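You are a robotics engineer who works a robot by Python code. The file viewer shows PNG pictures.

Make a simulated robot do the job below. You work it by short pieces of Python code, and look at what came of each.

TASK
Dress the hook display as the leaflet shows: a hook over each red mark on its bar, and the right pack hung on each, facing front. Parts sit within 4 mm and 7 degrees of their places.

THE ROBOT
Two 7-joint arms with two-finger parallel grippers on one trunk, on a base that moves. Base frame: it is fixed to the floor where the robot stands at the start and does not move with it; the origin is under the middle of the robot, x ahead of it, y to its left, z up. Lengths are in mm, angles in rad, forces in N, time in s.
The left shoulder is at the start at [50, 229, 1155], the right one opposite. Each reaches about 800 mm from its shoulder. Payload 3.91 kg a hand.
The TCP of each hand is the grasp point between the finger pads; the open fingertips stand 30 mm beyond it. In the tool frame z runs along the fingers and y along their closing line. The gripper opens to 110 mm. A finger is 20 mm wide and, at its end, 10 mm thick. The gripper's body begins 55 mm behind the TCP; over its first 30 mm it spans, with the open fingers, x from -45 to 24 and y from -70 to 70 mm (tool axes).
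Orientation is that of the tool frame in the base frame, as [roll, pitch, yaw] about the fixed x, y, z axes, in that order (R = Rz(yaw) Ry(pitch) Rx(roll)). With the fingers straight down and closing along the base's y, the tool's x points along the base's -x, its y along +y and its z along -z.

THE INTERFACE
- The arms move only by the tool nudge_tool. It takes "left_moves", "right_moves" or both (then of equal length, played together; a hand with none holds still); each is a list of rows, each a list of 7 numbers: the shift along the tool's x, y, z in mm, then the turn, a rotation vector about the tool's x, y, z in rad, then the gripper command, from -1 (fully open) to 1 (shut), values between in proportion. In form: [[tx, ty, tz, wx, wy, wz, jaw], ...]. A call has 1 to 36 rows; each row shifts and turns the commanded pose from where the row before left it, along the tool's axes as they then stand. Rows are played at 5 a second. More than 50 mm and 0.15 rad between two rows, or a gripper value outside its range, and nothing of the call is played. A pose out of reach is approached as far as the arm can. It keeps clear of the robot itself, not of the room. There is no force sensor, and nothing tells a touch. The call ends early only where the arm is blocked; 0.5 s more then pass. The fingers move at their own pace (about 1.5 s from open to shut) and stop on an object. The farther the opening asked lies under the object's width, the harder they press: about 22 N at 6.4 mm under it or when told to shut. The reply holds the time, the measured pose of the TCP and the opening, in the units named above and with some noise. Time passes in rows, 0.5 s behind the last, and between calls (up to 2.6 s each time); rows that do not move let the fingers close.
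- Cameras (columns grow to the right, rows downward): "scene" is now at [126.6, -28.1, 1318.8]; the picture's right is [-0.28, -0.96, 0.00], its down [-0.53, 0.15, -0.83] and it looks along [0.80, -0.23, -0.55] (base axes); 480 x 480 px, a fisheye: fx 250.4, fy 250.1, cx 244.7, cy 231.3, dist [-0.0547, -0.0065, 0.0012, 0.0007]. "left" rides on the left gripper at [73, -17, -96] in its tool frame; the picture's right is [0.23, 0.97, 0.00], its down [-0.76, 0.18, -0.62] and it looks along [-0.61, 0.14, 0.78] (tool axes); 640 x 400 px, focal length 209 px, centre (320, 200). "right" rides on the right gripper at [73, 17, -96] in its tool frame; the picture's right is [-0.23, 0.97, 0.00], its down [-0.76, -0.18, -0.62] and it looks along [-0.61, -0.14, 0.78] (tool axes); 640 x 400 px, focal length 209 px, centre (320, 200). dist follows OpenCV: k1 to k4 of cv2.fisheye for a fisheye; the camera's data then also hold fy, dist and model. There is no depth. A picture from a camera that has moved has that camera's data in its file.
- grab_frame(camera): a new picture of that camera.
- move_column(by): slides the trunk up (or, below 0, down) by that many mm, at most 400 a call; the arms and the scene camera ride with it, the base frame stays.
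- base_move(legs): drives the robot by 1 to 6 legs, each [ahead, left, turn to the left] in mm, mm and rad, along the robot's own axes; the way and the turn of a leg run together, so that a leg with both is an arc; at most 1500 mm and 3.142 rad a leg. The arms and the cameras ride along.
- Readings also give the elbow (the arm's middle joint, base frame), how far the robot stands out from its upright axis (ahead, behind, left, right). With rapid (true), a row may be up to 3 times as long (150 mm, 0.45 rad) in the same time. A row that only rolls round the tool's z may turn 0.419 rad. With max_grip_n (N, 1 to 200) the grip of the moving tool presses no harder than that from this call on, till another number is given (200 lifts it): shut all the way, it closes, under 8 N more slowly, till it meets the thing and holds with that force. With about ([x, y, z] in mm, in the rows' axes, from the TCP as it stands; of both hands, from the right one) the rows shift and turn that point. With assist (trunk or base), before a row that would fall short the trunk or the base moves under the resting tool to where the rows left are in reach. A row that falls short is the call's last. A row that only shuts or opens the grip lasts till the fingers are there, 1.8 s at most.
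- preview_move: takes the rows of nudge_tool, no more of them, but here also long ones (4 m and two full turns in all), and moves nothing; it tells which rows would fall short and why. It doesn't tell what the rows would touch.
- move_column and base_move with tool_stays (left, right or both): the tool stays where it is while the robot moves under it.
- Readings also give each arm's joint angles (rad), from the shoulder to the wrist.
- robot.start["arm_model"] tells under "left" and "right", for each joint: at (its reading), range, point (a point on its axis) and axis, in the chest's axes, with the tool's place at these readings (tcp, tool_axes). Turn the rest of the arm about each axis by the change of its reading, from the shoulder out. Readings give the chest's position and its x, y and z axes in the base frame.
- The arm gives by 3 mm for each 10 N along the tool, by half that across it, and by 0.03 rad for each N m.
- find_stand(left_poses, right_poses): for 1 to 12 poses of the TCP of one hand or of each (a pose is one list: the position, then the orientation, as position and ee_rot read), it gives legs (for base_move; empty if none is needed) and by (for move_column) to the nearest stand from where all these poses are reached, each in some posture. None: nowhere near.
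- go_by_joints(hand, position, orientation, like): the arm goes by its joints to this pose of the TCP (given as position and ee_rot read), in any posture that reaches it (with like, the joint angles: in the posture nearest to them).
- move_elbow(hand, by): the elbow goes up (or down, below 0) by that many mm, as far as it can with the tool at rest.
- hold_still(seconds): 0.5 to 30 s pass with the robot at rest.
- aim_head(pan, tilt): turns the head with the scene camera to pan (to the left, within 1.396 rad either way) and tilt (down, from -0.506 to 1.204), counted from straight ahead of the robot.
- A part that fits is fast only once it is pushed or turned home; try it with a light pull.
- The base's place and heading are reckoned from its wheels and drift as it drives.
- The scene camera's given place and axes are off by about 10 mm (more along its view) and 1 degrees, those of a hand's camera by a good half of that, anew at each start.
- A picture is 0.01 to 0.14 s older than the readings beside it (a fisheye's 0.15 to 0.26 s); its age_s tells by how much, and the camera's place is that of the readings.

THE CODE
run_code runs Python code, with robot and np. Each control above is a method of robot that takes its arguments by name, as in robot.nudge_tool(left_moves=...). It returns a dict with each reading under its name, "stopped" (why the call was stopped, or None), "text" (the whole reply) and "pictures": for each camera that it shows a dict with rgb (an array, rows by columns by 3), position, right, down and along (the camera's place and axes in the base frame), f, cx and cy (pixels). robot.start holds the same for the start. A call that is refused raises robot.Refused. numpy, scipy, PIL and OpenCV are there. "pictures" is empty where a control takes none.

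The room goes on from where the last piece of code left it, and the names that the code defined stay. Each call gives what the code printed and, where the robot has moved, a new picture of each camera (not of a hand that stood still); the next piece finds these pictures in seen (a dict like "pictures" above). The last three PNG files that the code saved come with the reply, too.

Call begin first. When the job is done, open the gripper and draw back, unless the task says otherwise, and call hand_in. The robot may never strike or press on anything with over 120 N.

Request:
begin()

```text
The code runs in /workdir/runs/start0.
time_s: 0.0
left_position: [413.3, 52.7, 1266.6]
left_ee_rot: [3.141, 0.0, -3.141]
left_opening: 110.1
left_joint angles: [2.14, 0.286, -1.377, 1.333, -1.077, 2.011, -1.929]
left_elbow: [304.2, 298.0, 1319.8]
right_position: [319.9, -358.9, 1305.6]
right_ee_rot: [3.141, 0.001, 3.141]
right_opening: 109.9
right_joint angles: [-0.03, 2.251, 0.628, 1.604, -0.787, 1.993, -2.691]
right_elbow: [69.8, -462.2, 1358.8]
trunk travel left (down, up): [-375.0, 128.0]
robot x, y, heading: [-0.9, 1.7, -0.001]
stands out: [458.0, 295.0, 365.0, 535.0]
chest position: [-0.3, 0.2, 1156.4]
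chest axes: [[1.0, 0.0, 0.0], [0.0, 1.0, 0.0], [0.0, 0.0, 1.0]]
head pan, tilt: [-0.281, 0.588]
at 0 s; pictures: scene, right, left
```

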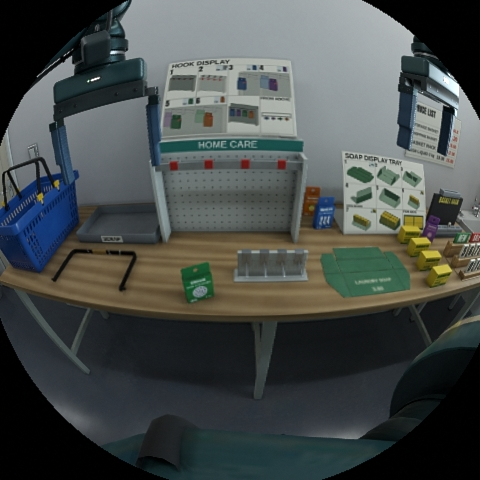

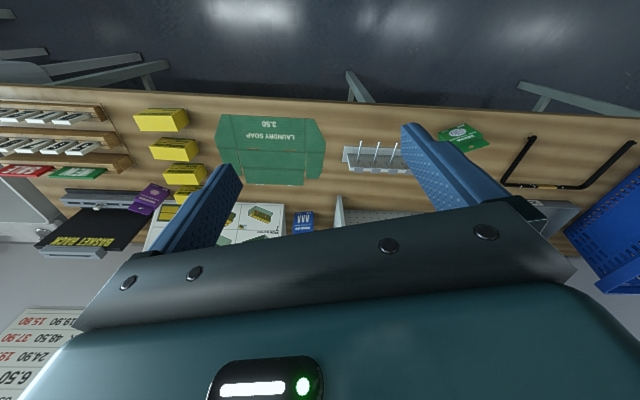

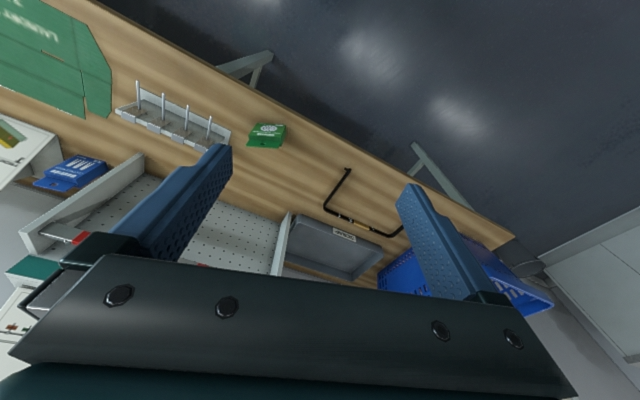

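```python
from PIL import Image
import cv2, json
print(robot.start.keys())
for k,v in robot.start.items():
    if k!='pictures' and k!='text': print(k,v)
for k,p in robot.start['pictures'].items():
    print(k,{a:b for a,b in p.items() if a!='rgb'})
im=robot.start['pictures']['scene']['rgb']
Image.fromarray(im).crop((140,45,320,245)).resize((1080,1200),Image.LANCZOS).save('a.png')
Image.fromarray(im).resize((1440,1440),Image.LANCZOS).save('b.png')
```

```text
dict_keys(['stopped', 'text', 'time_s', 'left_position', 'left_ee_rot', 'left_opening', 'left_joint angles', 'left_elbow', 'right_position', 'right_ee_rot', 'right_opening', 'right_joint angles', 'right_elbow', 'trunk travel left (down, up)', 'robot x, y, heading', 'stands out', 'chest position', 'chest axes', 'head pan, tilt', 'pictures', 'arm_model'])
stopped None
time_s 0.0
left_position [413.3, 52.7, 1266.6]
left_ee_rot [3.141, 0.0, -3.141]
left_opening 110.1
left_joint angles [2.14, 0.286, -1.377, 1.333, -1.077, 2.011, -1.929]
left_elbow [304.2, 298.0, 1319.8]
right_position [319.9, -358.9, 1305.6]
right_ee_rot [3.141, 0.001, 3.141]
right_opening 109.9
right_joint angles [-0.03, 2.251, 0.628, 1.604, -0.787, 1.993, -2.691]
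right_elbow [69.8, -462.2, 1358.8]
trunk travel left (down, up) [-375.0, 128.0]
robot x, y, heading [-0.9, 1.7, -0.001]
stands out [458.0, 295.0, 365.0, 535.0]
chest position [-0.3, 0.2, 1156.4]
chest axes [[1.0, 0.0, 0.0], [0.0, 1.0, 0.0], [0.0, 0.0, 1.0]]
head pan, tilt [-0.281, 0.588]
arm_model {'left': {'at': [2.13995, 0.28676, -1.37619, 1.33273, -1.07739, 2.00992, -1.92772], 'range': [[-1.15192, 2.96706], [-0.40143, 2.56563], [-2.56563, 2.56563], [0.03491, 2.51327], [-2.86234, 2.86234], [-2.00713, 2.00713], [-3.00197, 3.00197]], 'point': [[50.0, 164.6, 0.0], [50.0, 229.0, 0.0], [125.1, 255.3, 48.1], [303.1, 297.8, 166.5], [348.5, 226.4, 215.9], [413.1, 53.4, 302.7], [413.1, 53.4, 247.7]], 'axis': [[0.0, -1.0, 0.0], [-0.5389, 0.0, 0.8424], [-0.808, -0.2828, -0.5169], [0.5748, -0.1854, -0.797], [-0.3165, 0.8478, -0.4254], [0.9369, 0.3497, 0.0], [-0.0001, 0.0003, 1.0]], 'slides': [False, False, False, False, False, False, False], 'tcp': [413.1, 53.4, 112.7], 'tool_axes': [[-1.0, -0.0002, -0.0001], [-0.0002, 1.0, -0.0003], [0.0001, -0.0003, -1.0]]}, 'right': {'at': [-0.03054, 2.25165, 0.62884, 1.60483, -0.78679, 1.99369, -2.69182], 'range': [[-1.15192, 2.96706], [-0.40143, 2.56563], [-2.56563, 2.56563], [0.03491, 2.51327], [-2.86234, 2.86234], [-2.00713, 2.00713], [-3.00197, 3.00197]], 'point': [[50.0, -164.6, 0.0], [50.0, -229.0, 0.0], [51.8, -301.3, 58.5], [72.4, -462.5, 203.7], [152.2, -439.7, 256.0], [319.7, -358.9, 339.7], [319.7, -358.8, 284.7]], 'axis': [[0.0, -1.0, 0.0], [-0.9995, 0.0, 0.0305], [0.0192, -0.7771, 0.6291], [-0.5688, 0.509, 0.6461], [0.8212, 0.3964, 0.4106], [-0.435, 0.9005, 0.0006], [-0.0001, 0.0007, -1.0]], 'slides': [False, False, False, False, False, False, False], 'tcp': [319.7, -358.7, 149.7], 'tool_axes': [[-1.0, -0.0001, 0.0001], [-0.0001,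 1.0, 0.0007], [-0.0001, 0.0007, -1.0]]}}
scene {'position': array([ 126.6,  -28.1, 1318.8]), 'right': array([-0.2775, -0.9607,  0.    ]), 'down': array([-0.5331,  0.154 , -0.8319]), 'along': array([ 0.7992, -0.2309, -0.5549]), 'f': 250.4, 'cx': 244.7, 'cy': 231.3, 'fy': 250.1, 'dist': array([-0.0547, -0.0065,  0.0012,  0.0007]), 'model': 'fisheye', 'age_s': 0.232}
right {'position': array([ 247.3, -343.1, 1400.4]), 'right': array([0.2273, 0.9739, 0.0016]), 'down': array([ 0.7617, -0.1788,  0.6228]), 'along': array([ 0.6068, -0.1403, -0.7823]), 'f': 208.6, 'cx': 320.0, 'cy': 200.0, 'age_s': 0.021}
left {'position': array([ 340.3,   36.7, 1363.1]), 'right': array([-0.2282,  0.9736,  0.001 ]), 'down': array([0.7616, 0.1778, 0.6231]), 'along': array([ 0.6066,  0.1429, -0.7821]), 'f': 208.6, 'cx': 320.0, 'cy': 200.0, 'age_s': 0.039}
at 0 s; pictures: a.png, b.png
```

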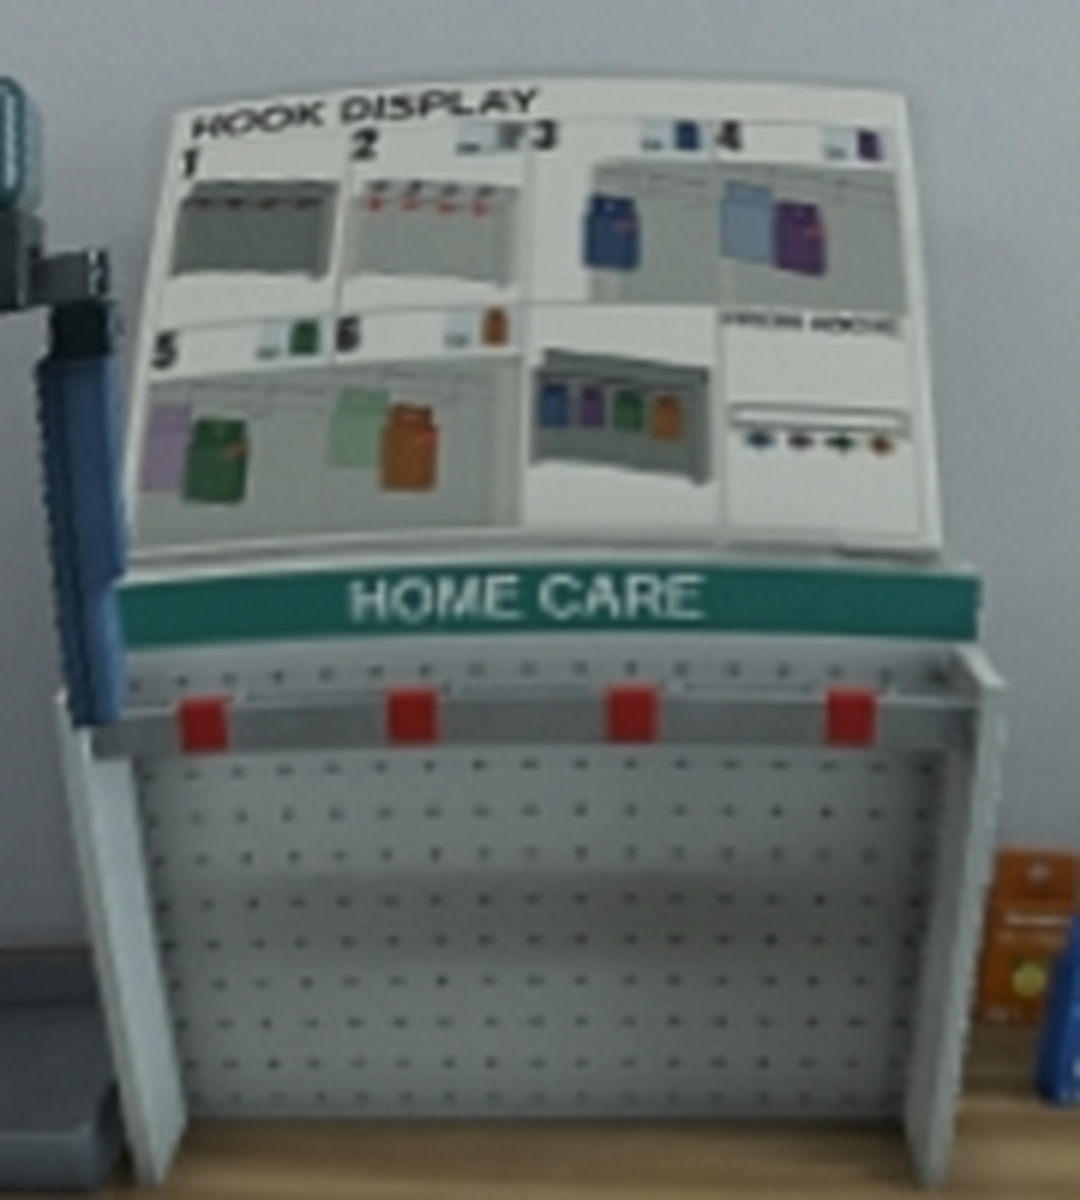

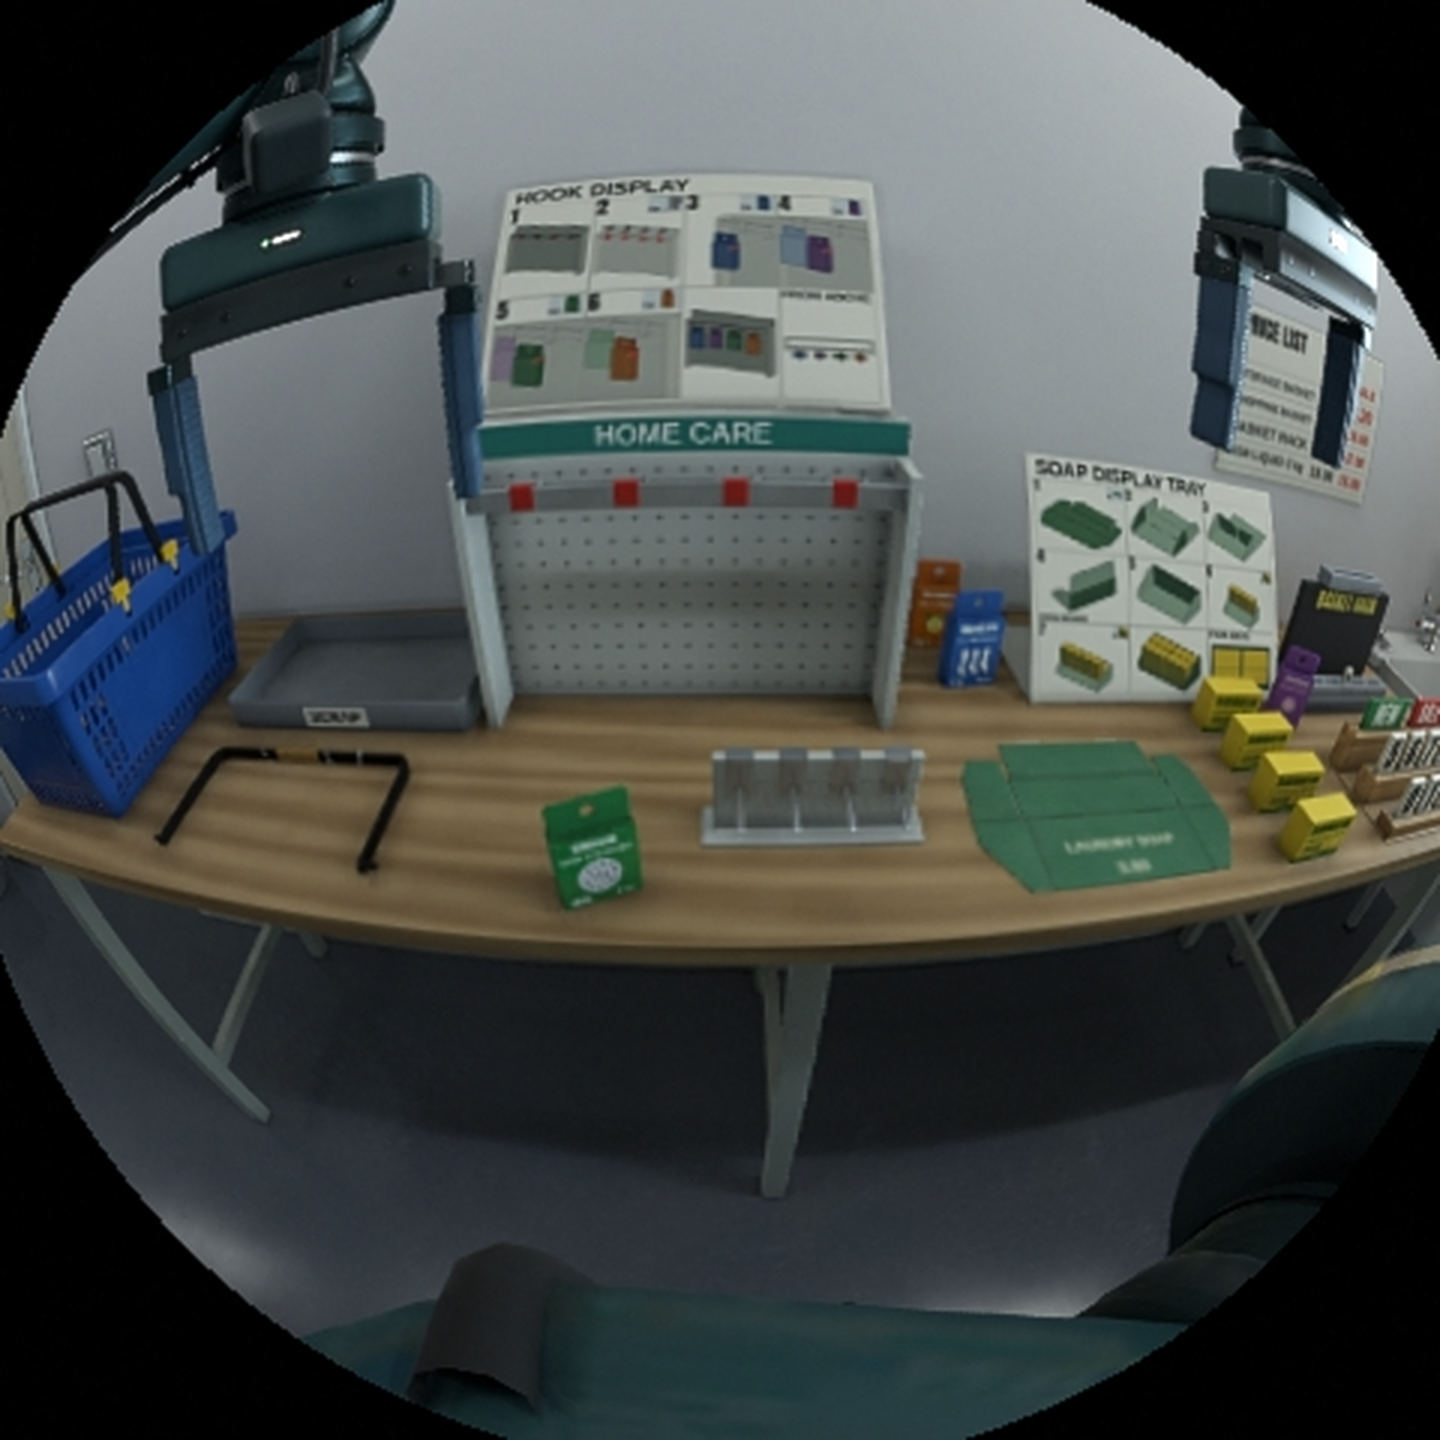

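```python
from scipy.spatial.transform import Rotation as Rot
from scipy.optimize import least_squares
from PIL import ImageDraw
np.set_printoptions(precision=3,suppress=True,linewidth=150)
def camR(p): return np.array([p['right'],p['down'],p['along']],float)
def ray(p,uv):
    u,v=uv
    if p.get('model')=='fisheye':
        K=np.array([[p['f'],0,p['cx']],[0,p['fy'],p['cy']],[0,0,1.]])
        x=(u-p['cx'])/p['f'];y=(v-p['cy'])/p['fy'];td=np.hypot(x,y);t=td;k=p['dist']
        for i in range(20): t=td/(1+k[0]*t**2+k[1]*t**4+k[2]*t**6+k[3]*t**8)
        d=np.array([np.sin(t)*x/td,np.sin(t)*y/td,np.cos(t)])
    else:
        d=np.array([(u-p['cx'])/p['f'],(v-p['cy'])/p['f'],1.])
    d=camR(p).T@d
    return np.array(p['position'],float),d/np.linalg.norm(d)
def proj(p,X):
    X=np.asarray(X,float)
    c=(X-p['position'])@camR(p).T
    if p.get('model')=='fisheye':
        r=np.hypot(c[...,0],c[...,1]);t=np.arctan2(r,c[...,2]);k=p['dist']
        td=t*(1+k[0]*t**2+k[1]*t**4+k[2]*t**6+k[3]*t**8)
        return np.stack([p['cx']+p['f']*td*c[...,0]/r,p['cy']+p['fy']*td*c[...,1]/r],-1)
    return np.stack([p['cx']+p['f']*c[...,0]/c[...,2],p['cy']+p['f']*c[...,1]/c[...,2]],-1)
def tri(obs,verbose=True):
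    A=np.zeros((3,3));b=np.zeros(3)
    for p,uv in obs:
        o,d=ray(p,uv);M=np.eye(3)-np.outer(d,d);A+=M;b+=M@o
    X=np.linalg.solve(A,b)
    r=least_squares(lambda X:np.concatenate([proj(p,X)-uv for p,uv in obs]),X)
    if verbose: print('tri',r.x,'res',r.fun)
    return r.x
def onplane(p,uv,ax,val):
    o,d=ray(p,uv);return o+d*(val-o[ax])/d[ax]
def crop(p,box,s,name,grid=0,pts=None,gain=1):
    a=p['rgb'] if isinstance(p,dict) else p
    a=np.clip(a.astype(float)*gain,0,255).astype(np.uint8)
    im=Image.fromarray(a).crop(box).resize((int((box[2]-box[0])*s),int((box[3]-box[1])*s)),Image.BICUBIC)
    d=ImageDraw.Draw(im)
    if grid:
        for x in range((box[0]//grid+1)*grid,box[2],grid):
            X=(x-box[0]+.5)*s;d.line([(X,0),(X,8)],fill=(255,255,0));d.text((X+2,8),str(x),fill=(255,255,0))
            for y in range((box[1]//grid+1)*grid,box[3],grid):
                Y=(y-box[1]+.5)*s;d.ellipse([X-1,Y-1,X+1,Y+1],fill=(255,255,0))
        for y in range((box[1]//grid+1)*grid,box[3],grid):
            Y=(y-box[1]+.5)*s;d.line([(0,Y),(8,Y)],fill=(255,255,0));d.text((10,Y-5),str(y),fill=(255,255,0))
    if pts is not None:
        for q in pts:
            X=(q[0]-box[0]+.5)*s;Y=(q[1]-box[1]+.5)*s
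            d.line([(X-5,Y),(X+5,Y)],fill=(255,0,255));d.line([(X,Y-5),(X,Y+5)],fill=(255,0,255))
    if name: im.save(name)
    return im
S0=robot.start['pictures']
sc,L,R=S0['scene'],S0['left'],S0['right']
print('green hole');tri([(sc,(195.3,269)),(L,(263,143)),(R,(469,146))])
print('green sheet corner');tri([(sc,(344.5,297)),(R,(313,119))])
print('rack');tri([(sc,(234,281)),(L,(230,131))])
print('handle end');tri([(sc,(122,288)),(L,(348,170)),(R,(533,138))])
print('disp foot r');tri([(sc,(296,242)),(L,(141,155)),(R,(339,196))])
```

```text
green hole
tri [543.311 -39.214 938.089] res [ 2.516  3.727  0.4   -1.029  2.644  5.143]
green sheet corner
tri [ 423.247 -394.06   844.53 ] res [3.978 3.61  2.999 3.811]
rack
tri [ 565.371 -128.896  869.58 ] res [ 0.842 -0.607  0.898 -0.224]
handle end
tri [606.847 177.075 855.907] res [ 0.023  2.884 -0.831 -1.762  1.554  4.202]
disp foot r
tri [ 696.812 -374.508  841.879] res [ 2.287  1.388  1.005 -1.643  1.65   4.047]
at 0 s; pictures: none, as the robot has not moved
```

```python
ST={k:v for k,v in robot.start.items()}
JAW={'left':-1.0,'right':-1.0}
def upd(r):
    for k,v in r.items():
        if k not in('pictures',): ST[k]=v
    if r.get('stopped'): print('STOPPED',r['stopped'],'\n',r['text'])
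    return r
def pose(h): return np.array(ST[h+'_position'],float),Rot.from_euler('xyz',ST[h+'_ee_rot']).as_matrix()
def ori(a,yaw=0,roll=0):
    a=np.radians(a)
    M=np.array([[np.sin(a),0,np.cos(a)],[0,-1,0],[np.cos(a),0,-np.sin(a)]]).T
    return Rot.from_euler('z',yaw,degrees=True).as_matrix()@M@Rot.from_euler('z',roll,degrees=True).as_matrix()
def eul(M): return Rot.from_matrix(M).as_euler('xyz').tolist()
def mkrows(p0,R0,p1,R1,jaw,step=30,astep=0.1):
    p1=np.array(p1,float)
    w=Rot.from_matrix(R0.T@R1).as_rotvec()
    n=int(max(1,np.ceil(np.linalg.norm(p1-p0)/step),np.ceil(np.linalg.norm(w)/astep)))
    rows=[];Rc=R0.copy()
    for i in range(n):
        t=Rc.T@((p1-p0)/n);rows.append([*map(float,t),*map(float,w/n),float(jaw)])
        Rc=Rc@Rot.from_rotvec(w/n).as_matrix()
    return rows
def jawof(mm): return float(np.clip(1-2*mm/110,-1,1))
def report(h,p1=None,R1=None):
    p,Rm=pose(h)
    s=f"{h} p={p} open={ST[h+'_opening']} q={np.array(ST[h+'_joint angles'])} elbow={ST[h+'_elbow']} t={ST['time_s']}"
    if p1 is not None: s+=f"\n   err={p-np.array(p1)} rot={np.degrees(Rot.from_matrix(Rm@R1.T).as_rotvec())}"
    print(s)
def prev(h,way,step=30,astep=0.1):
    p0,R0=pose(h);rows=[]
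    for p1,R1 in way:
        rows+=mkrows(p0,R0,p1,R1,JAW[h],step,astep);p0,R0=np.array(p1,float),R1
    r=robot.preview_move(**{h+'_moves':rows});print(r['text']);return r
def go(h,p1,R1=None,step=30,astep=0.1,quiet=False,**kw):
    p0,R0=pose(h)
    if R1 is None:R1=R0
    rows=mkrows(p0,R0,p1,R1,JAW[h],step,astep)
    for i in range(0,len(rows),36):
        r=upd(robot.nudge_tool(**{h+'_moves':rows[i:i+36]},**kw))
        if r['stopped']:break
    if not quiet: report(h,p1,R1)
    return r
def grab(c):
    r=upd(robot.grab_frame(camera=c));return r['pictures'][c]
print(robot.find_stand(right_poses=[[560,-200,1300]+eul(ori(-10))])['text'])
prev('right',[([400,-300,1300],ori(90,0,90)),([480,-250,1300],ori(60,0,0)),([540,-200,1300],ori(-10))],step=50,astep=.15)
prev('right',[([400,-300,1300],ori(90,0,-90)),([480,-250,1300],ori(60,0,0)),([540,-200,1300],ori(-10))],step=50,astep=.15)
```

```text
legs: []
by: 0.0
right hand would fall short: row 4, 5, 6, 7, 8, 9, 10, 11, 12, 13, 14, 15, 16, 17, 18, 19, 20, 21, 22, 23, 24, 25, 26, 27, 28, 29, 30, 31 (row 4: joint 6, 7 at its end (1 is at the shoulder); short by 8.0 mm and 0.14 rad; another posture of the arm reaches the last pose; with assist the robot looks for a place from which the rows are in reach)
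every row is in reach
at 0 s; pictures: scene
```

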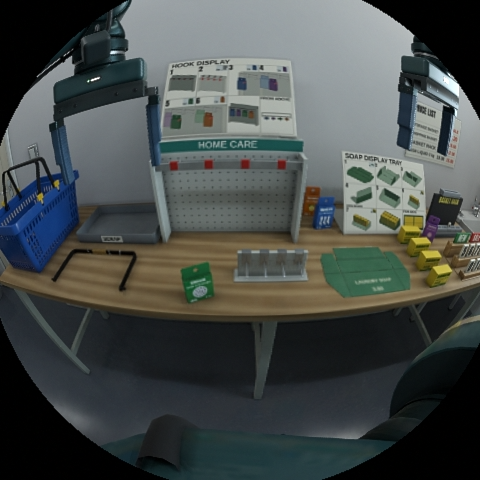

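```python
go('right',[400,-300,1300],ori(90,0,-90),step=40,astep=.14)
go('right',[480,-250,1300],ori(60,0,0),step=40,astep=.14)
V1=grab('right')
go('right',[540,-200,1300],ori(-10),step=40,astep=.14)
V2=grab('right')
Image.fromarray(V1['rgb']).resize((1280,800),Image.BICUBIC).save('a.png')
Image.fromarray(V2['rgb']).resize((1280,800),Image.BICUBIC).save('b.png')
```

```text
right p=[ 401.3 -299.  1298.5] open=109.9 q=[-0.262  2.513  0.634  1.419 -0.681  1.822 -1.157] elbow=[131.2, -402.8, 1399.8] t=2.9
   err=[ 1.3  1.  -1.5] rot=[ 0.059  0.378 -0.389]
right p=[ 476.5 -250.8 1300.6] open=109.9 q=[-0.328  2.443  0.843  1.597 -1.037  1.363  0.642] elbow=[140.8, -418.9, 1385.1] t=5.7
   err=[-3.5 -0.8  0.6] rot=[ 0.079 -0.424  0.218]
right p=[ 537.7 -201.3 1299.9] open=109.9 q=[-0.538  2.356  0.792  2.157 -2.857  1.077  1.974] elbow=[177.7, -439.0, 1346.0] t=7.9
   err=[-2.3 -1.3 -0.1] rot=[ 0.159  2.164 -0.124]
at 8 s; pictures: scene, right, a.png, b.png
```

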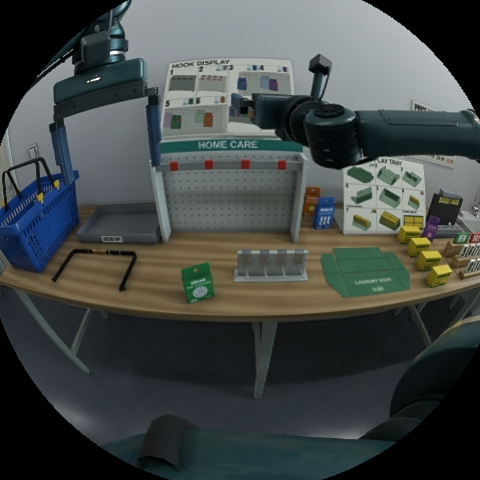

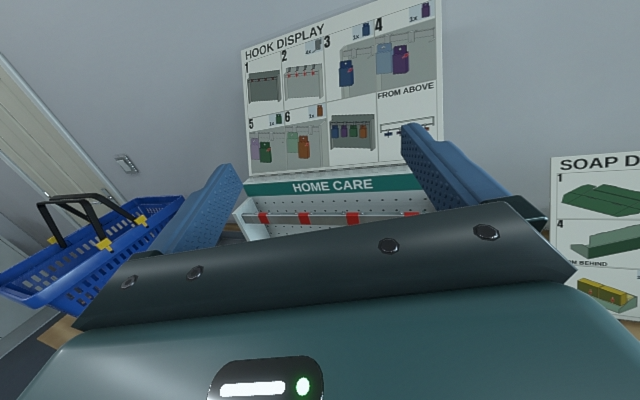

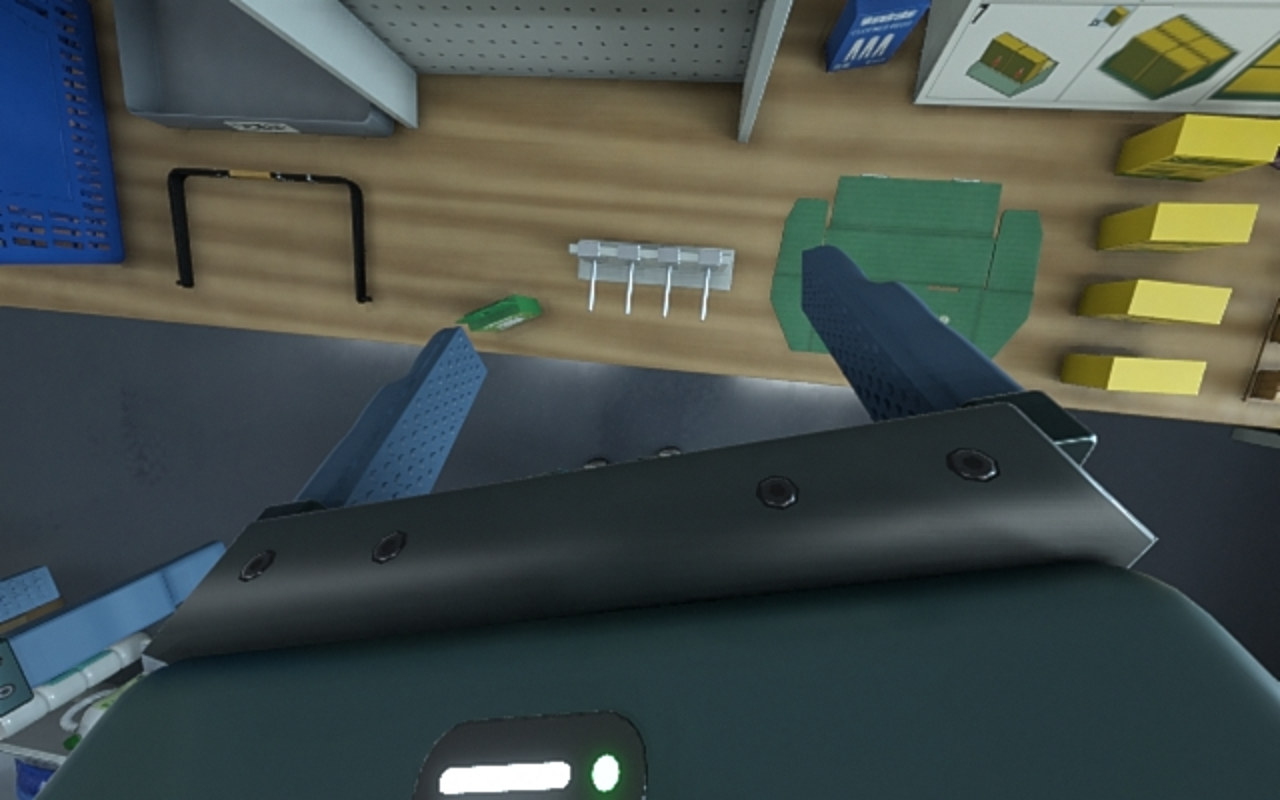

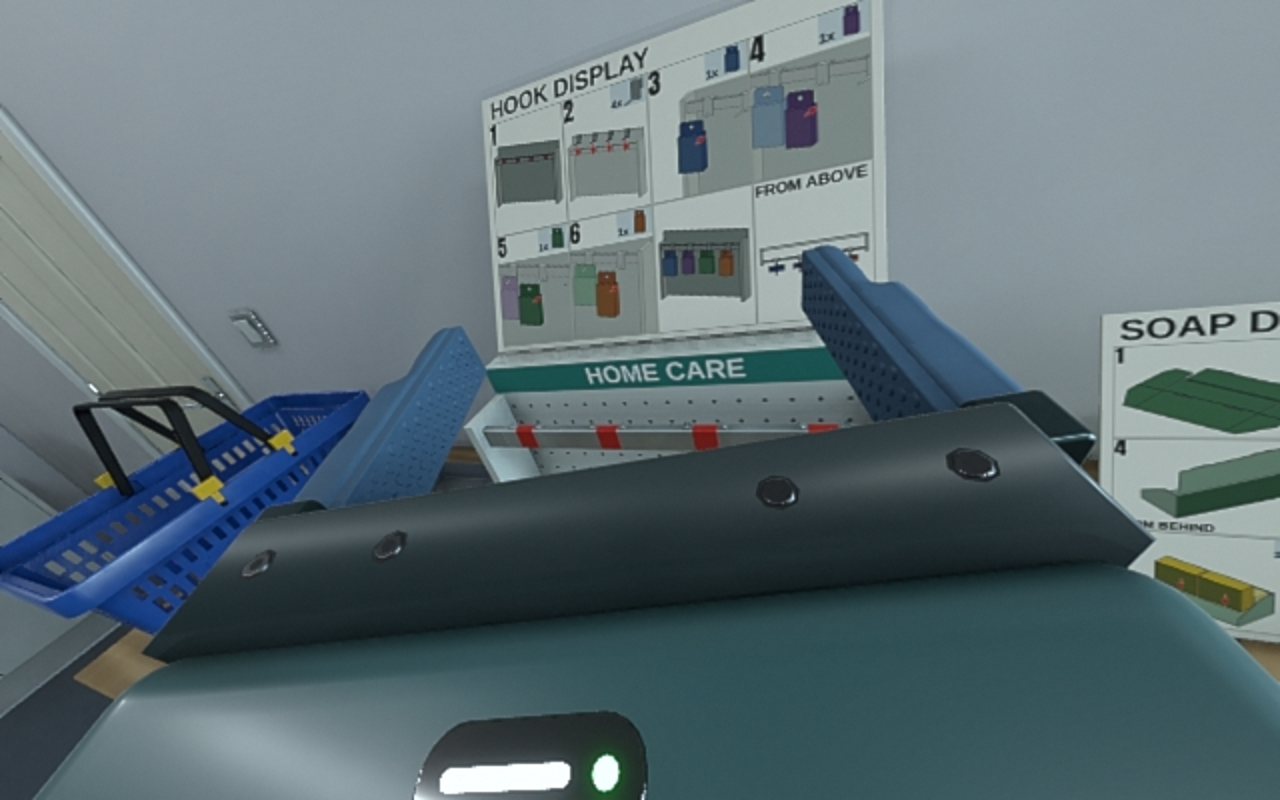

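```python
print('leaf TL');tri([(sc,(169,62)),(V2,(241.5,50))])
print('leaf BL');tri([(sc,(162,137)),(V2,(249,176))])
for a,b in [((174,166),(263.5,218)),((208.7,164.3),(304.5,219)),((245.3,164),(353,218.5))]: tri([(sc,a),(V2,b)])
print('header L');tri([(sc,(160.5,141.5)),(V2,(243.5,184))])
print('prong tips')
tri([(V1,(296,154.5)),(R,(391,159))])
crop(V1,(270,105,380,170),10,'a.png',10)
crop(R,(335,130,420,180),12,'b.png',10)
crop(L,(105,70,245,160),8,'c.png',10)
```

```text
leaf TL
tri [1074.551  -18.735 1459.135] res [-0.429 -4.172  0.519  1.913]
leaf BL
tri [ 909.368   16.985 1186.564] res [-1.894 -3.104  1.642  2.077]
tri [ 832.017  -12.681 1105.481] res [-2.128 -2.486  1.821  1.785]
tri [ 808.37  -113.55  1101.008] res [-1.62  -1.565  1.331  1.076]
tri [ 791.782 -217.978 1093.92 ] res [-1.354 -0.929  0.996  0.606]
header L
tri [ 877.015   22.024 1180.465] res [-2.292 -3.614  1.953  2.419]
prong tips
tri [ 560.296 -177.417  860.17 ] res [10.664 -5.749 10.995 -4.193]
at 8 s; pictures: a.png, b.png, c.png
```

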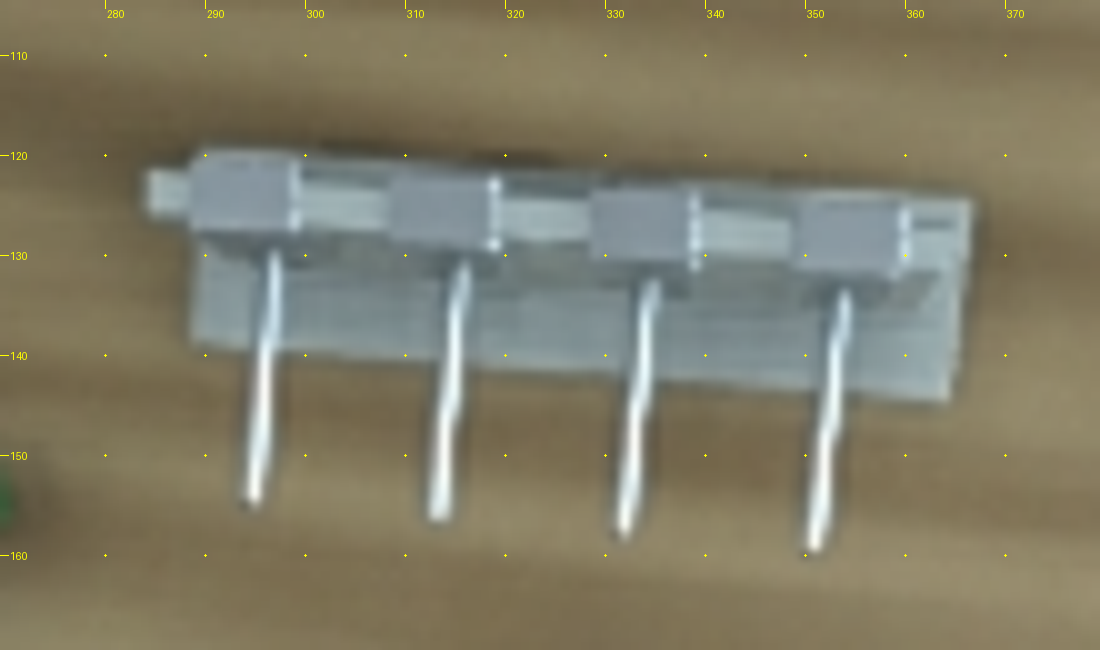

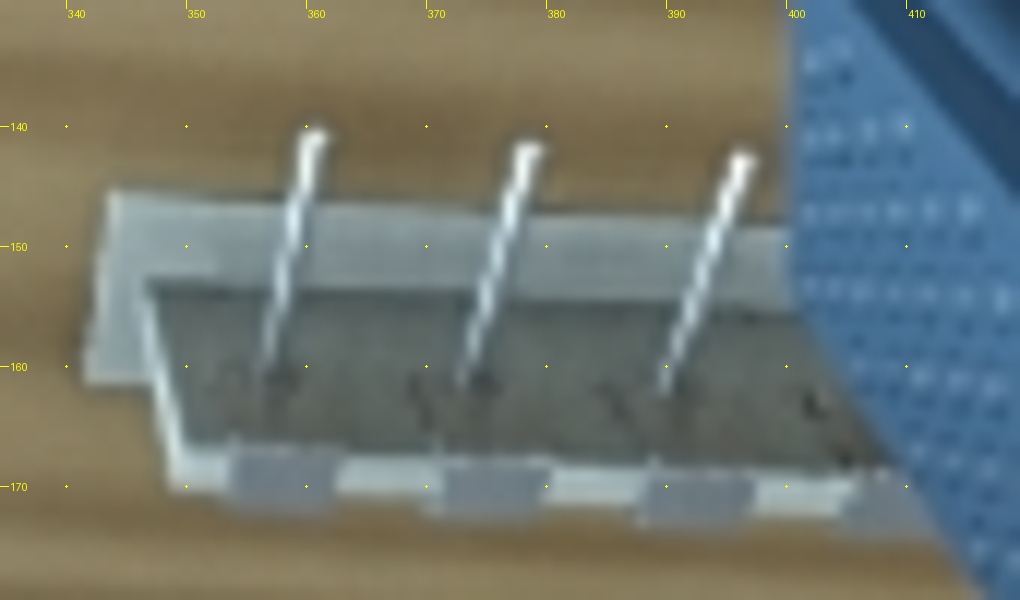

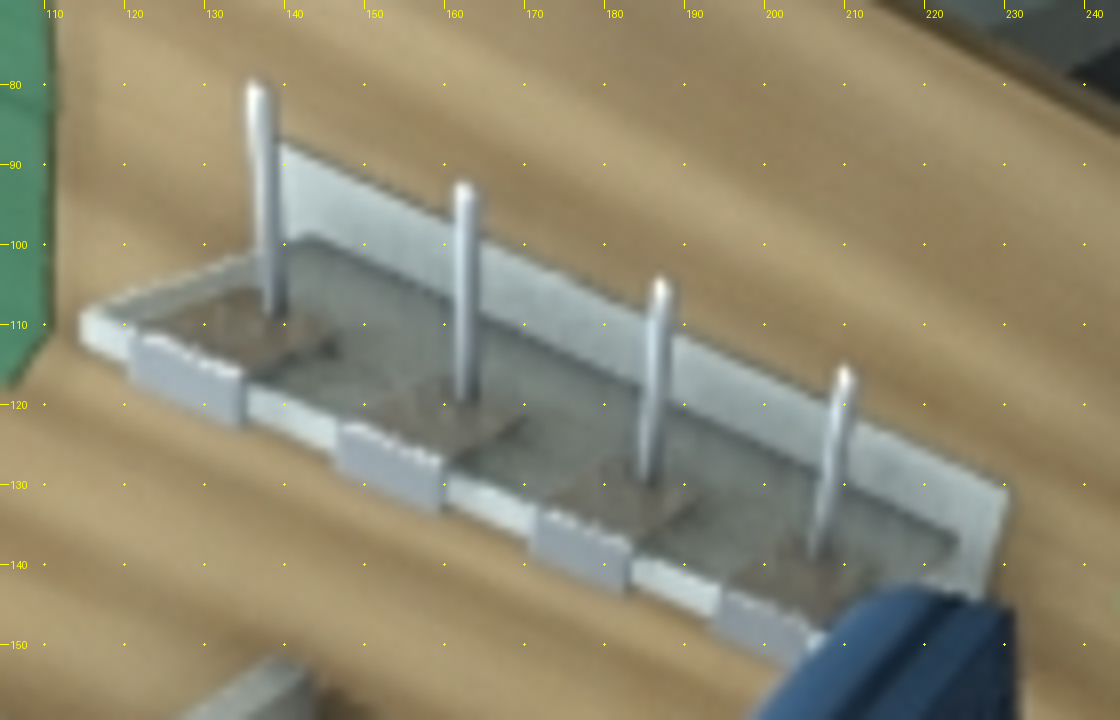

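```python
print(robot.find_stand(right_poses=[[720,-170,1320]+eul(ori(-20,-10))])['text'])
prev('right',[([720,-170,1320],ori(-20,-10))])
```

```text
legs: [[75.0, 0.0, 0.0]]
by: 0.0
right hand would fall short: row 1, 2, 3, 4, 5, 6, 7 (row 1: joint 5 at its end (1 is at the shoulder); short by 21.0 mm and 0.035 rad; another posture of the arm reaches the last pose; with assist the robot looks for a place from which the rows are in reach)
at 8 s; pictures: scene
```

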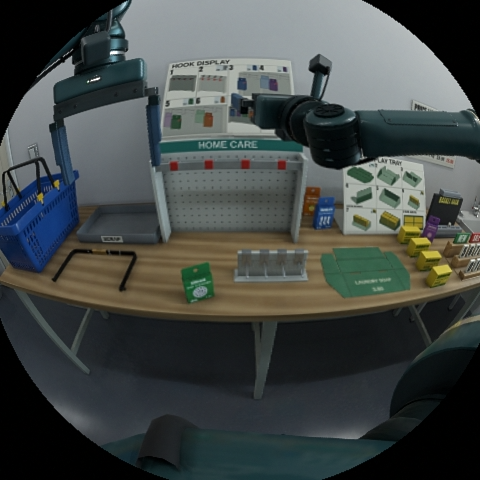

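```python
AM=robot.start['arm_model']
def fk(h,q,chest=None,all=False):
    m=AM[h];Rm=np.eye(3);t=np.zeros(3);pts=[]
    for i in range(7):
        a=np.array(m['axis'][i]);a=a/np.linalg.norm(a);p=np.array(m['point'][i])
        pts.append(Rm@p+t)
        Ri=Rot.from_rotvec(a*(q[i]-m['at'][i])).as_matrix()
        t=t+Rm@(p-Ri@p);Rm=Rm@Ri
    P=Rm@np.array(m['tcp'])+t;T=Rm@np.array(m['tool_axes']).T
    if chest is None: cp=np.array(ST['chest position']);cR=np.array(ST['chest axes']).T
    else: cp,cR=chest
    if all: return cR@P+cp,cR@T,np.array(pts)@cR.T+cp
    return cR@P+cp,cR@T
print(fk('right',ST['right_joint angles']),pose('right'))
def ik(h,p,Rm,q0,chest=None,w=1.0):
    lo,hi=np.array(AM[h]['range']).T
    mid=(lo+hi)/2;half=(hi-lo)/2
    def f(q):
        P,T=fk(h,q,chest)
        return np.concatenate([(P-p),200*Rot.from_matrix(T@Rm.T).as_rotvec(),w*((q-mid)/half)**3])
    r=least_squares(f,np.clip(q0,lo+1e-3,hi-1e-3),bounds=(lo,hi),max_nfev=60)
    return r.x,np.linalg.norm(r.fun[:6]),np.min(np.minimum(r.x-lo,hi-r.x))
def iks(h,p,Rm,chest=None,n=14):
    lo,hi=np.array(AM[h]['range']).T;rng=np.random.default_rng(0);out=[]
    for i in range(n):
        q,e,mg=ik(h,np.array(p,float),Rm,rng.uniform(lo,hi),chest)
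        if e<1 and not any(np.abs(q-o).max()<.2 for o in out):
            out.append(q);print(q,'margin %.2f'%mg,'elbow',fk(h,q,chest,True)[2][3])
    return out
for p,a in [([680,-170,1320],-20),([560,-200,950],30),([700,-200,1100],20)]:
    print(p,a);iks('right',p,ori(a,-10))
```

```text
(array([ 537.828, -201.835, 1299.881]), array([[-0.135, -0.001,  0.991],
       [-0.003, -1.   , -0.002],
       [ 0.991, -0.004,  0.135]])) (array([ 537.7, -201.3, 1299.9]), array([[-0.136, -0.002,  0.991],
       [-0.002, -1.   , -0.003],
       [ 0.991, -0.003,  0.136]]))
[680, -170, 1320] -20
[ 1.118  0.124 -0.438  1.498  2.622  0.848  0.716] margin 0.24 elbow [ 334.904 -259.038 1037.453]
[ 1.345  0.404 -0.898  1.498 -0.38  -1.01  -2.013] margin 0.81 elbow [ 336.037 -336.609 1103.208]
[560, -200, 950] 30
[ 1.806  0.661 -2.244  1.971 -2.771  1.194  2.01 ] margin 0.09 elbow [ 299.557 -407.224 1203.511]
[ 1.473  0.788 -1.826  1.971 -2.859  1.287  1.723] margin 0.00 elbow [ 280.283 -435.203 1128.539]
[ 0.809  0.711 -1.017  1.971  0.079 -1.379 -1.928] margin 0.54 elbow [ 234.71  -418.666  994.114]
[ 0.307 -0.001 -0.191  1.971  2.852  1.281  0.319] margin 0.01 elbow [ 161.918 -225.1    866.665]
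[ 1.117  0.797 -1.396  1.971  0.184 -1.347 -1.677] margin 0.54 elbow [ 258.247 -437.265 1058.213]
[700, -200, 1100] 20
[ 1.909  0.528 -2.063  1.474 -2.569  0.953  1.663] margin 0.29 elbow [ 313.443 -370.191 1239.339]
[ 1.613  0.597 -1.607  1.474 -2.713  1.082  1.387] margin 0.15 elbow [ 316.891 -386.808 1166.986]
[ 1.357  0.562 -1.219  1.474  0.289 -1.161 -1.987] margin 0.85 elbow [ 317.024 -378.504 1105.282]
[ 0.861 -0.11  -0.066  1.474  2.822  1.147  0.22 ] margin 0.04 elbow [ 296.049 -193.736  970.702]
[ 1.75   0.58  -1.814  1.474 -2.646  1.029  1.509] margin 0.22 elbow [ 315.808 -382.948 1199.752]
at 8 s; pictures: none, as the robot has not moved
```

```python
go('left',[380,260,1266],None)
q,e,mg=ik('right',np.array([500,-280,1280.]),ori(0,-10),[1.1,0.6,-0.9,2.0,0,-1.2,-2.0]);print(q,e,mg)
try:
    r=upd(robot.go_by_joints(hand='right',position=[500,-280,1280],orientation=eul(ori(0,-10)),like=q.tolist()));print(r['text'])
except robot.Refused as e: print('refused',e)
```

```text
left p=[ 381.5  260.6 1266.5] open=110.1 q=[ 2.522  0.85  -1.866  1.628 -0.918  1.963 -2.325] elbow=[182.6, 446.0, 1331.7] t=9.9
   err=[1.5 0.6 0.5] rot=[-0.125  0.    -0.125]
[ 1.421  1.077 -0.901  2.278  0.379 -1.438 -2.025] 0.021259728117196414 0.23523637551980103
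solution.py:74: UserWarning: Gimbal lock detected. Setting third angle to zero since it is not possible to uniquely determine all angles.
refused it found no way there; nothing moved
at 10 s; pictures: scene, left
```

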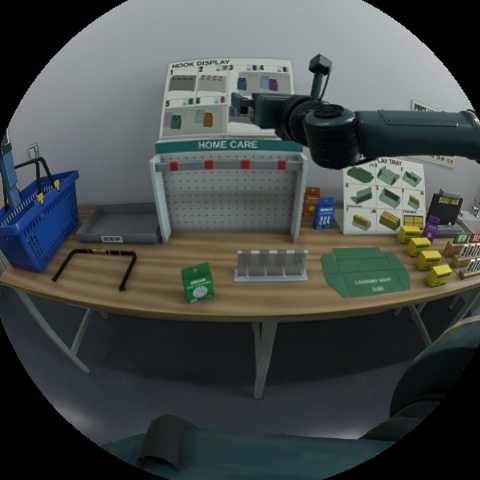

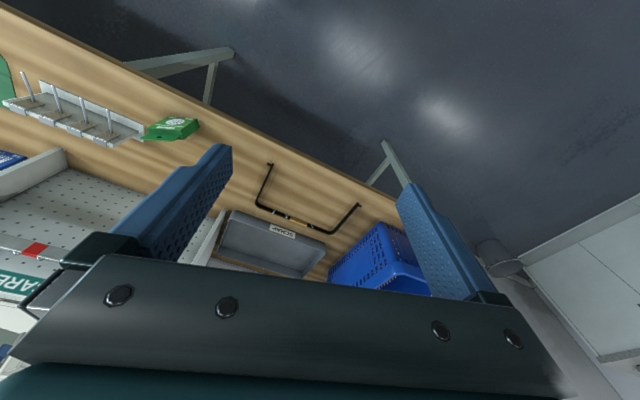

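```python
import warnings;warnings.filterwarnings('ignore')
q0=np.array(ST['right_joint angles'])
q1,e,mg=ik('right',np.array([520,-300,1280.]),ori(10,-10),[1.1,0.6,-0.9,2.0,0,-1.2,-2.0]);print(q1,e,mg)
for s in np.linspace(0,1,11):
    q=q0+(q1-q0)*s;P,T,pts=fk('right',q,None,True);print(round(s,1),P,T[:,2],'elbow',pts[3],'wrist',pts[5])
```

```text
[ 1.57   1.092 -0.984  2.137  0.624 -1.423 -2.101] 0.028532343657512897 0.37605659341370634
0.0 [ 537.54  -201.747 1300.551] [0.991 0.001 0.135] elbow [ 178.049 -438.764 1345.625] wrist [ 349.259 -201.923 1275.048]
0.1 [ 528.073 -256.848 1274.199] [ 0.992  0.005 -0.124] elbow [ 128.097 -467.546 1338.785] wrist [ 339.561 -257.783 1297.914]
0.2 [ 505.141 -277.776 1262.519] [ 0.954  0.161 -0.252] elbow [  86.054 -492.182 1316.951] wrist [ 323.863 -308.351 1310.512]
0.3 [ 480.219 -276.406 1279.648] [ 0.906  0.387 -0.17 ] elbow [  56.441 -512.073 1283.847] wrist [ 308.019 -349.89  1312.01 ]
0.4 [ 457.279 -278.792 1324.347] [0.842 0.529 0.103] elbow [  42.235 -526.738 1244.552] wrist [ 297.272 -379.359 1304.745]
0.5 [ 439.64  -303.86  1376.166] [0.763 0.478 0.436] elbow [  44.476 -535.832 1204.88 ] wrist [ 294.742 -394.672 1293.356]
0.6 [ 435.507 -348.068 1408.649] [0.71  0.246 0.66 ] elbow [  62.122 -539.163 1170.647] wrist [ 300.621 -394.891 1283.295]
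0.7 [ 452.278 -387.343 1407.416] [ 0.737 -0.037  0.675] elbow [  92.181 -536.701 1146.938] wrist [ 312.266 -380.297 1279.17 ]
0.8 [ 485.259 -394.702 1376.505] [ 0.843 -0.223  0.49 ] elbow [ 130.099 -528.577 1137.473] wrist [ 325.128 -352.369 1283.414]
0.9 [ 515.172 -360.449 1329.851] [ 0.952 -0.246  0.18 ] elbow [ 170.348 -515.071 1144.157] wrist [ 334.232 -313.639 1295.654]
1.0 [ 520.    -300.023 1279.99 ] [ 0.97  -0.171 -0.174] elbow [ 207.121 -496.592 1166.878] wrist [ 335.738 -267.468 1312.972]
at 10 s; pictures: none, as the robot has not moved
```

```python
def gj(h,q):
    P,T=fk(h,q)
    try:
        r=upd(robot.go_by_joints(hand=h,position=P.tolist(),orientation=eul(T),like=list(map(float,q))));report(h,P,T);return True
    except robot.Refused as e: print('refused',e);return False
for s in (0.3,0.65,1.0):
    if not gj('right',q0+(q1-q0)*s):break
```

```text
right p=[ 480.6 -276.8 1279.9] open=109.9 q=[ 0.145  2.061  0.169  2.152 -1.827  0.239  0.812] elbow=[46.4, -500.1, 1304.5] t=11.8
   err=[ 0.381 -0.394  0.252] rot=[-0.271  0.056  0.077]
refused it found no way there; nothing moved
at 12 s; pictures: scene, right
```

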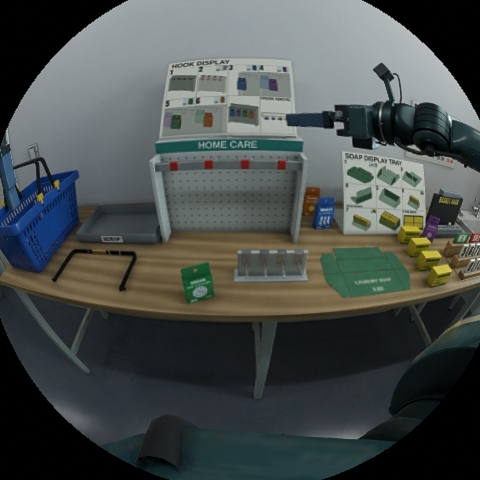

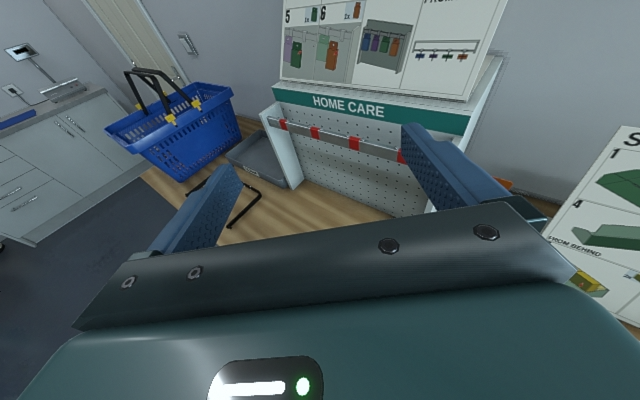

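```python
V3=seen['right']
if not gj('right',q1):
    qa=np.array(ST['right_joint angles'])
    for s in (0.15,0.3,0.45,0.6,0.8,1.0):
        print(s,qa+(q1-qa)*s);gj('right',qa+(q1-qa)*s)
```

```text
refused it found no way there; nothing moved
0.15 [ 0.359  1.916 -0.004  2.15  -1.459 -0.01   0.375]
right p=[ 455.1 -285.1 1328.8] open=109.9 q=[ 0.367  1.909 -0.003  2.15  -1.501 -0.002  0.414] elbow=[33.8, -524.3, 1254.6] t=13.0
   err=[-0.443 -0.811 -0.803] rot=[-0.022 -0.134 -0.045]
0.3 [ 0.573  1.77  -0.177  2.148 -1.092 -0.26  -0.062]
right p=[ 438.9 -314.8 1381.5] open=109.9 q=[ 0.503  1.868 -0.173  2.154 -1.162 -0.363  0.061] elbow=[23.9, -526.8, 1241.0] t=14.2
   err=[ 0.598  1.051 -0.293] rot=[ 0.131 -0.165 -0.123]
0.45 [ 0.786  1.625 -0.35   2.145 -0.724 -0.509 -0.499]
right p=[ 434.1 -367.2 1412.5] open=109.9 q=[ 0.442  1.861 -0.129  2.135 -0.848 -0.665 -0.192] elbow=[30.7, -527.9, 1239.7] t=15.4
   err=[-1.14  -0.814  0.388] rot=[-0.232  0.074  0.006]
0.6 [ 1.     1.48  -0.523  2.143 -0.357 -0.758 -0.936]
right p=[ 457.4 -403.7 1397.3] open=109.9 q=[ 0.199  2.018 -0.017  2.14  -0.501 -0.986 -0.3  ] elbow=[44.8, -507.0, 1289.9] t=16.6
   err=[ 0.076 -1.062 -0.095] rot=[-0.137  0.07   0.2  ]
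0.8 [ 1.285  1.286 -0.753  2.14   0.133 -1.091 -1.519]
right p=[ 503.7 -386.9 1343.9] open=109.9 q=[ 0.016  2.363  0.051  2.143  0.049 -0.99  -0.412] elbow=[68.5, -446.3, 1379.1] t=18.0
   err=[-0.104  0.497 -1.198] rot=[ 0.077 -0.115  0.184]
1.0 [ 1.57   1.092 -0.984  2.137  0.624 -1.423 -2.101]
refused it found no way there; nothing moved
at 18 s; pictures: scene, right
```

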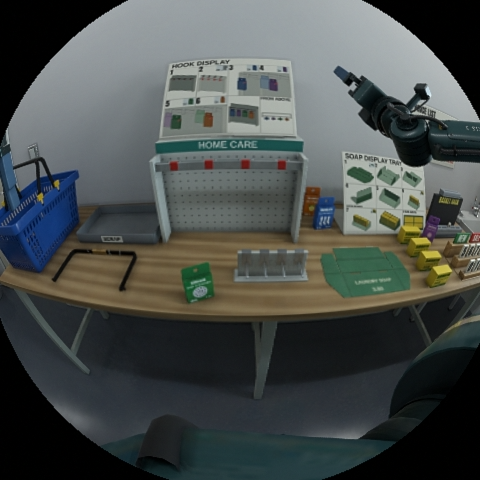

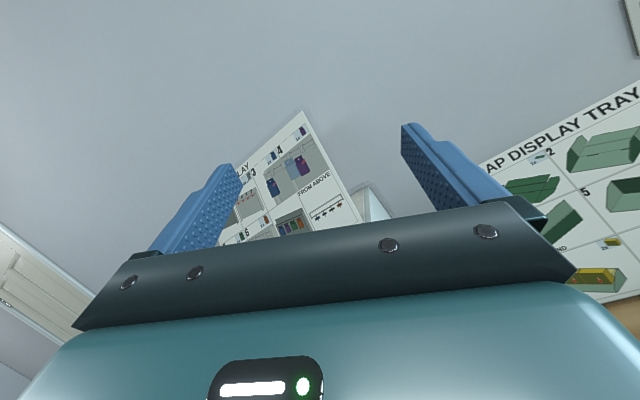

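```python
go('right',[480,-380,1250],ori(0,0))
r=upd(robot.move_elbow(hand='right',by=-200));print(r['text'])
```

```text
right p=[ 477.7 -378.2 1251.2] open=109.9 q=[ 0.229  2.335 -0.281  2.258 -0.208 -0.539 -0.66 ] elbow=[20.7, -458.4, 1360.8] t=19.7
   err=[-2.3  1.8  1.2] rot=[-0.064  0.326 -0.149]
time_s: 22.3
left_position: [381.9, 259.8, 1267.1]
left_ee_rot: [3.141, 0.001, -3.141]
left_opening: 110.1
left_joint angles: [2.539, 0.838, -1.885, 1.614, -0.909, 1.963, -2.332]
left_elbow: [183.5, 447.6, 1333.2]
right_position: [478.8, -377.9, 1252.8]
right_ee_rot: [-2.937, -1.566, -0.206]
right_opening: 109.9
right_joint angles: [1.031, 1.648, -0.667, 2.255, 0.583, -0.709, -1.972]
right_elbow: [47.5, -536.5, 1170.1]
trunk travel left (down, up): [-375.0, 128.0]
robot x, y, heading: [-0.9, 1.7, -0.001]
stands out: [509.0, 295.0, 516.0, 603.0]
chest position: [-0.5, -0.5, 1153.2]
chest axes: [[1.0, 0.0, 0.0], [0.0, 1.0, 0.0], [0.0, 0.0, 1.0]]
head pan, tilt: [-0.281, 0.588]
at 22 s; pictures: scene, right
```

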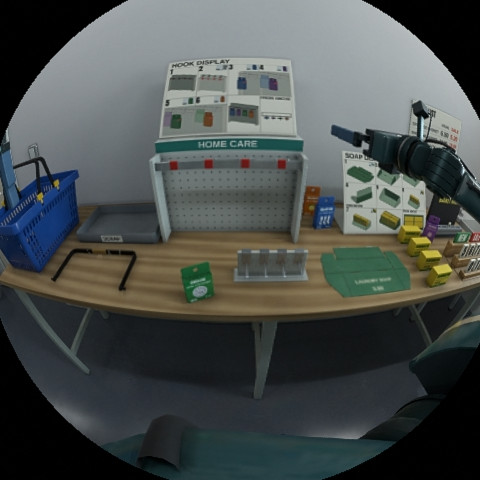

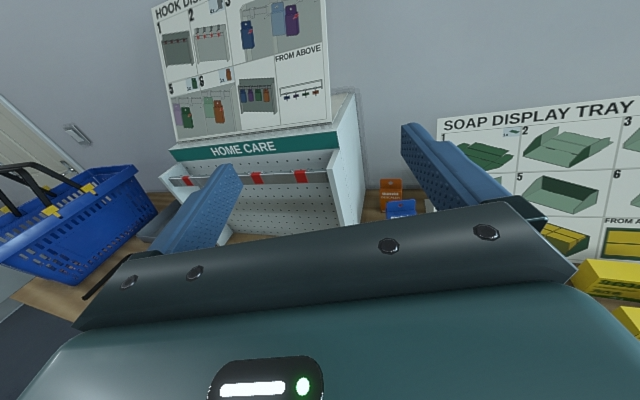

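```python
V4=seen['right']
r=upd(robot.move_elbow(hand='right',by=-120));report('right')
go('right',[690,-190,1330],ori(-20,-5))
V5=grab('right')
crop(V5,(100,0,560,240),3,'a.png')
```

```text
right p=[ 478.8 -378.  1250.4] open=109.9 q=[ 2.11   1.607 -1.684  2.244  0.653 -0.761 -2.084] elbow=[58.7, -539.9, 1147.3] t=25.4
right p=[ 686.2 -192.3 1330.9] open=109.9 q=[ 1.864  0.625 -1.658  1.496 -0.12  -0.958 -1.454] elbow=[301.6, -395.1, 1228.9] t=27.9
   err=[-3.8 -2.3  0.9] rot=[-0.139  0.2    0.298]
at 28 s; pictures: scene, right, a.png
```

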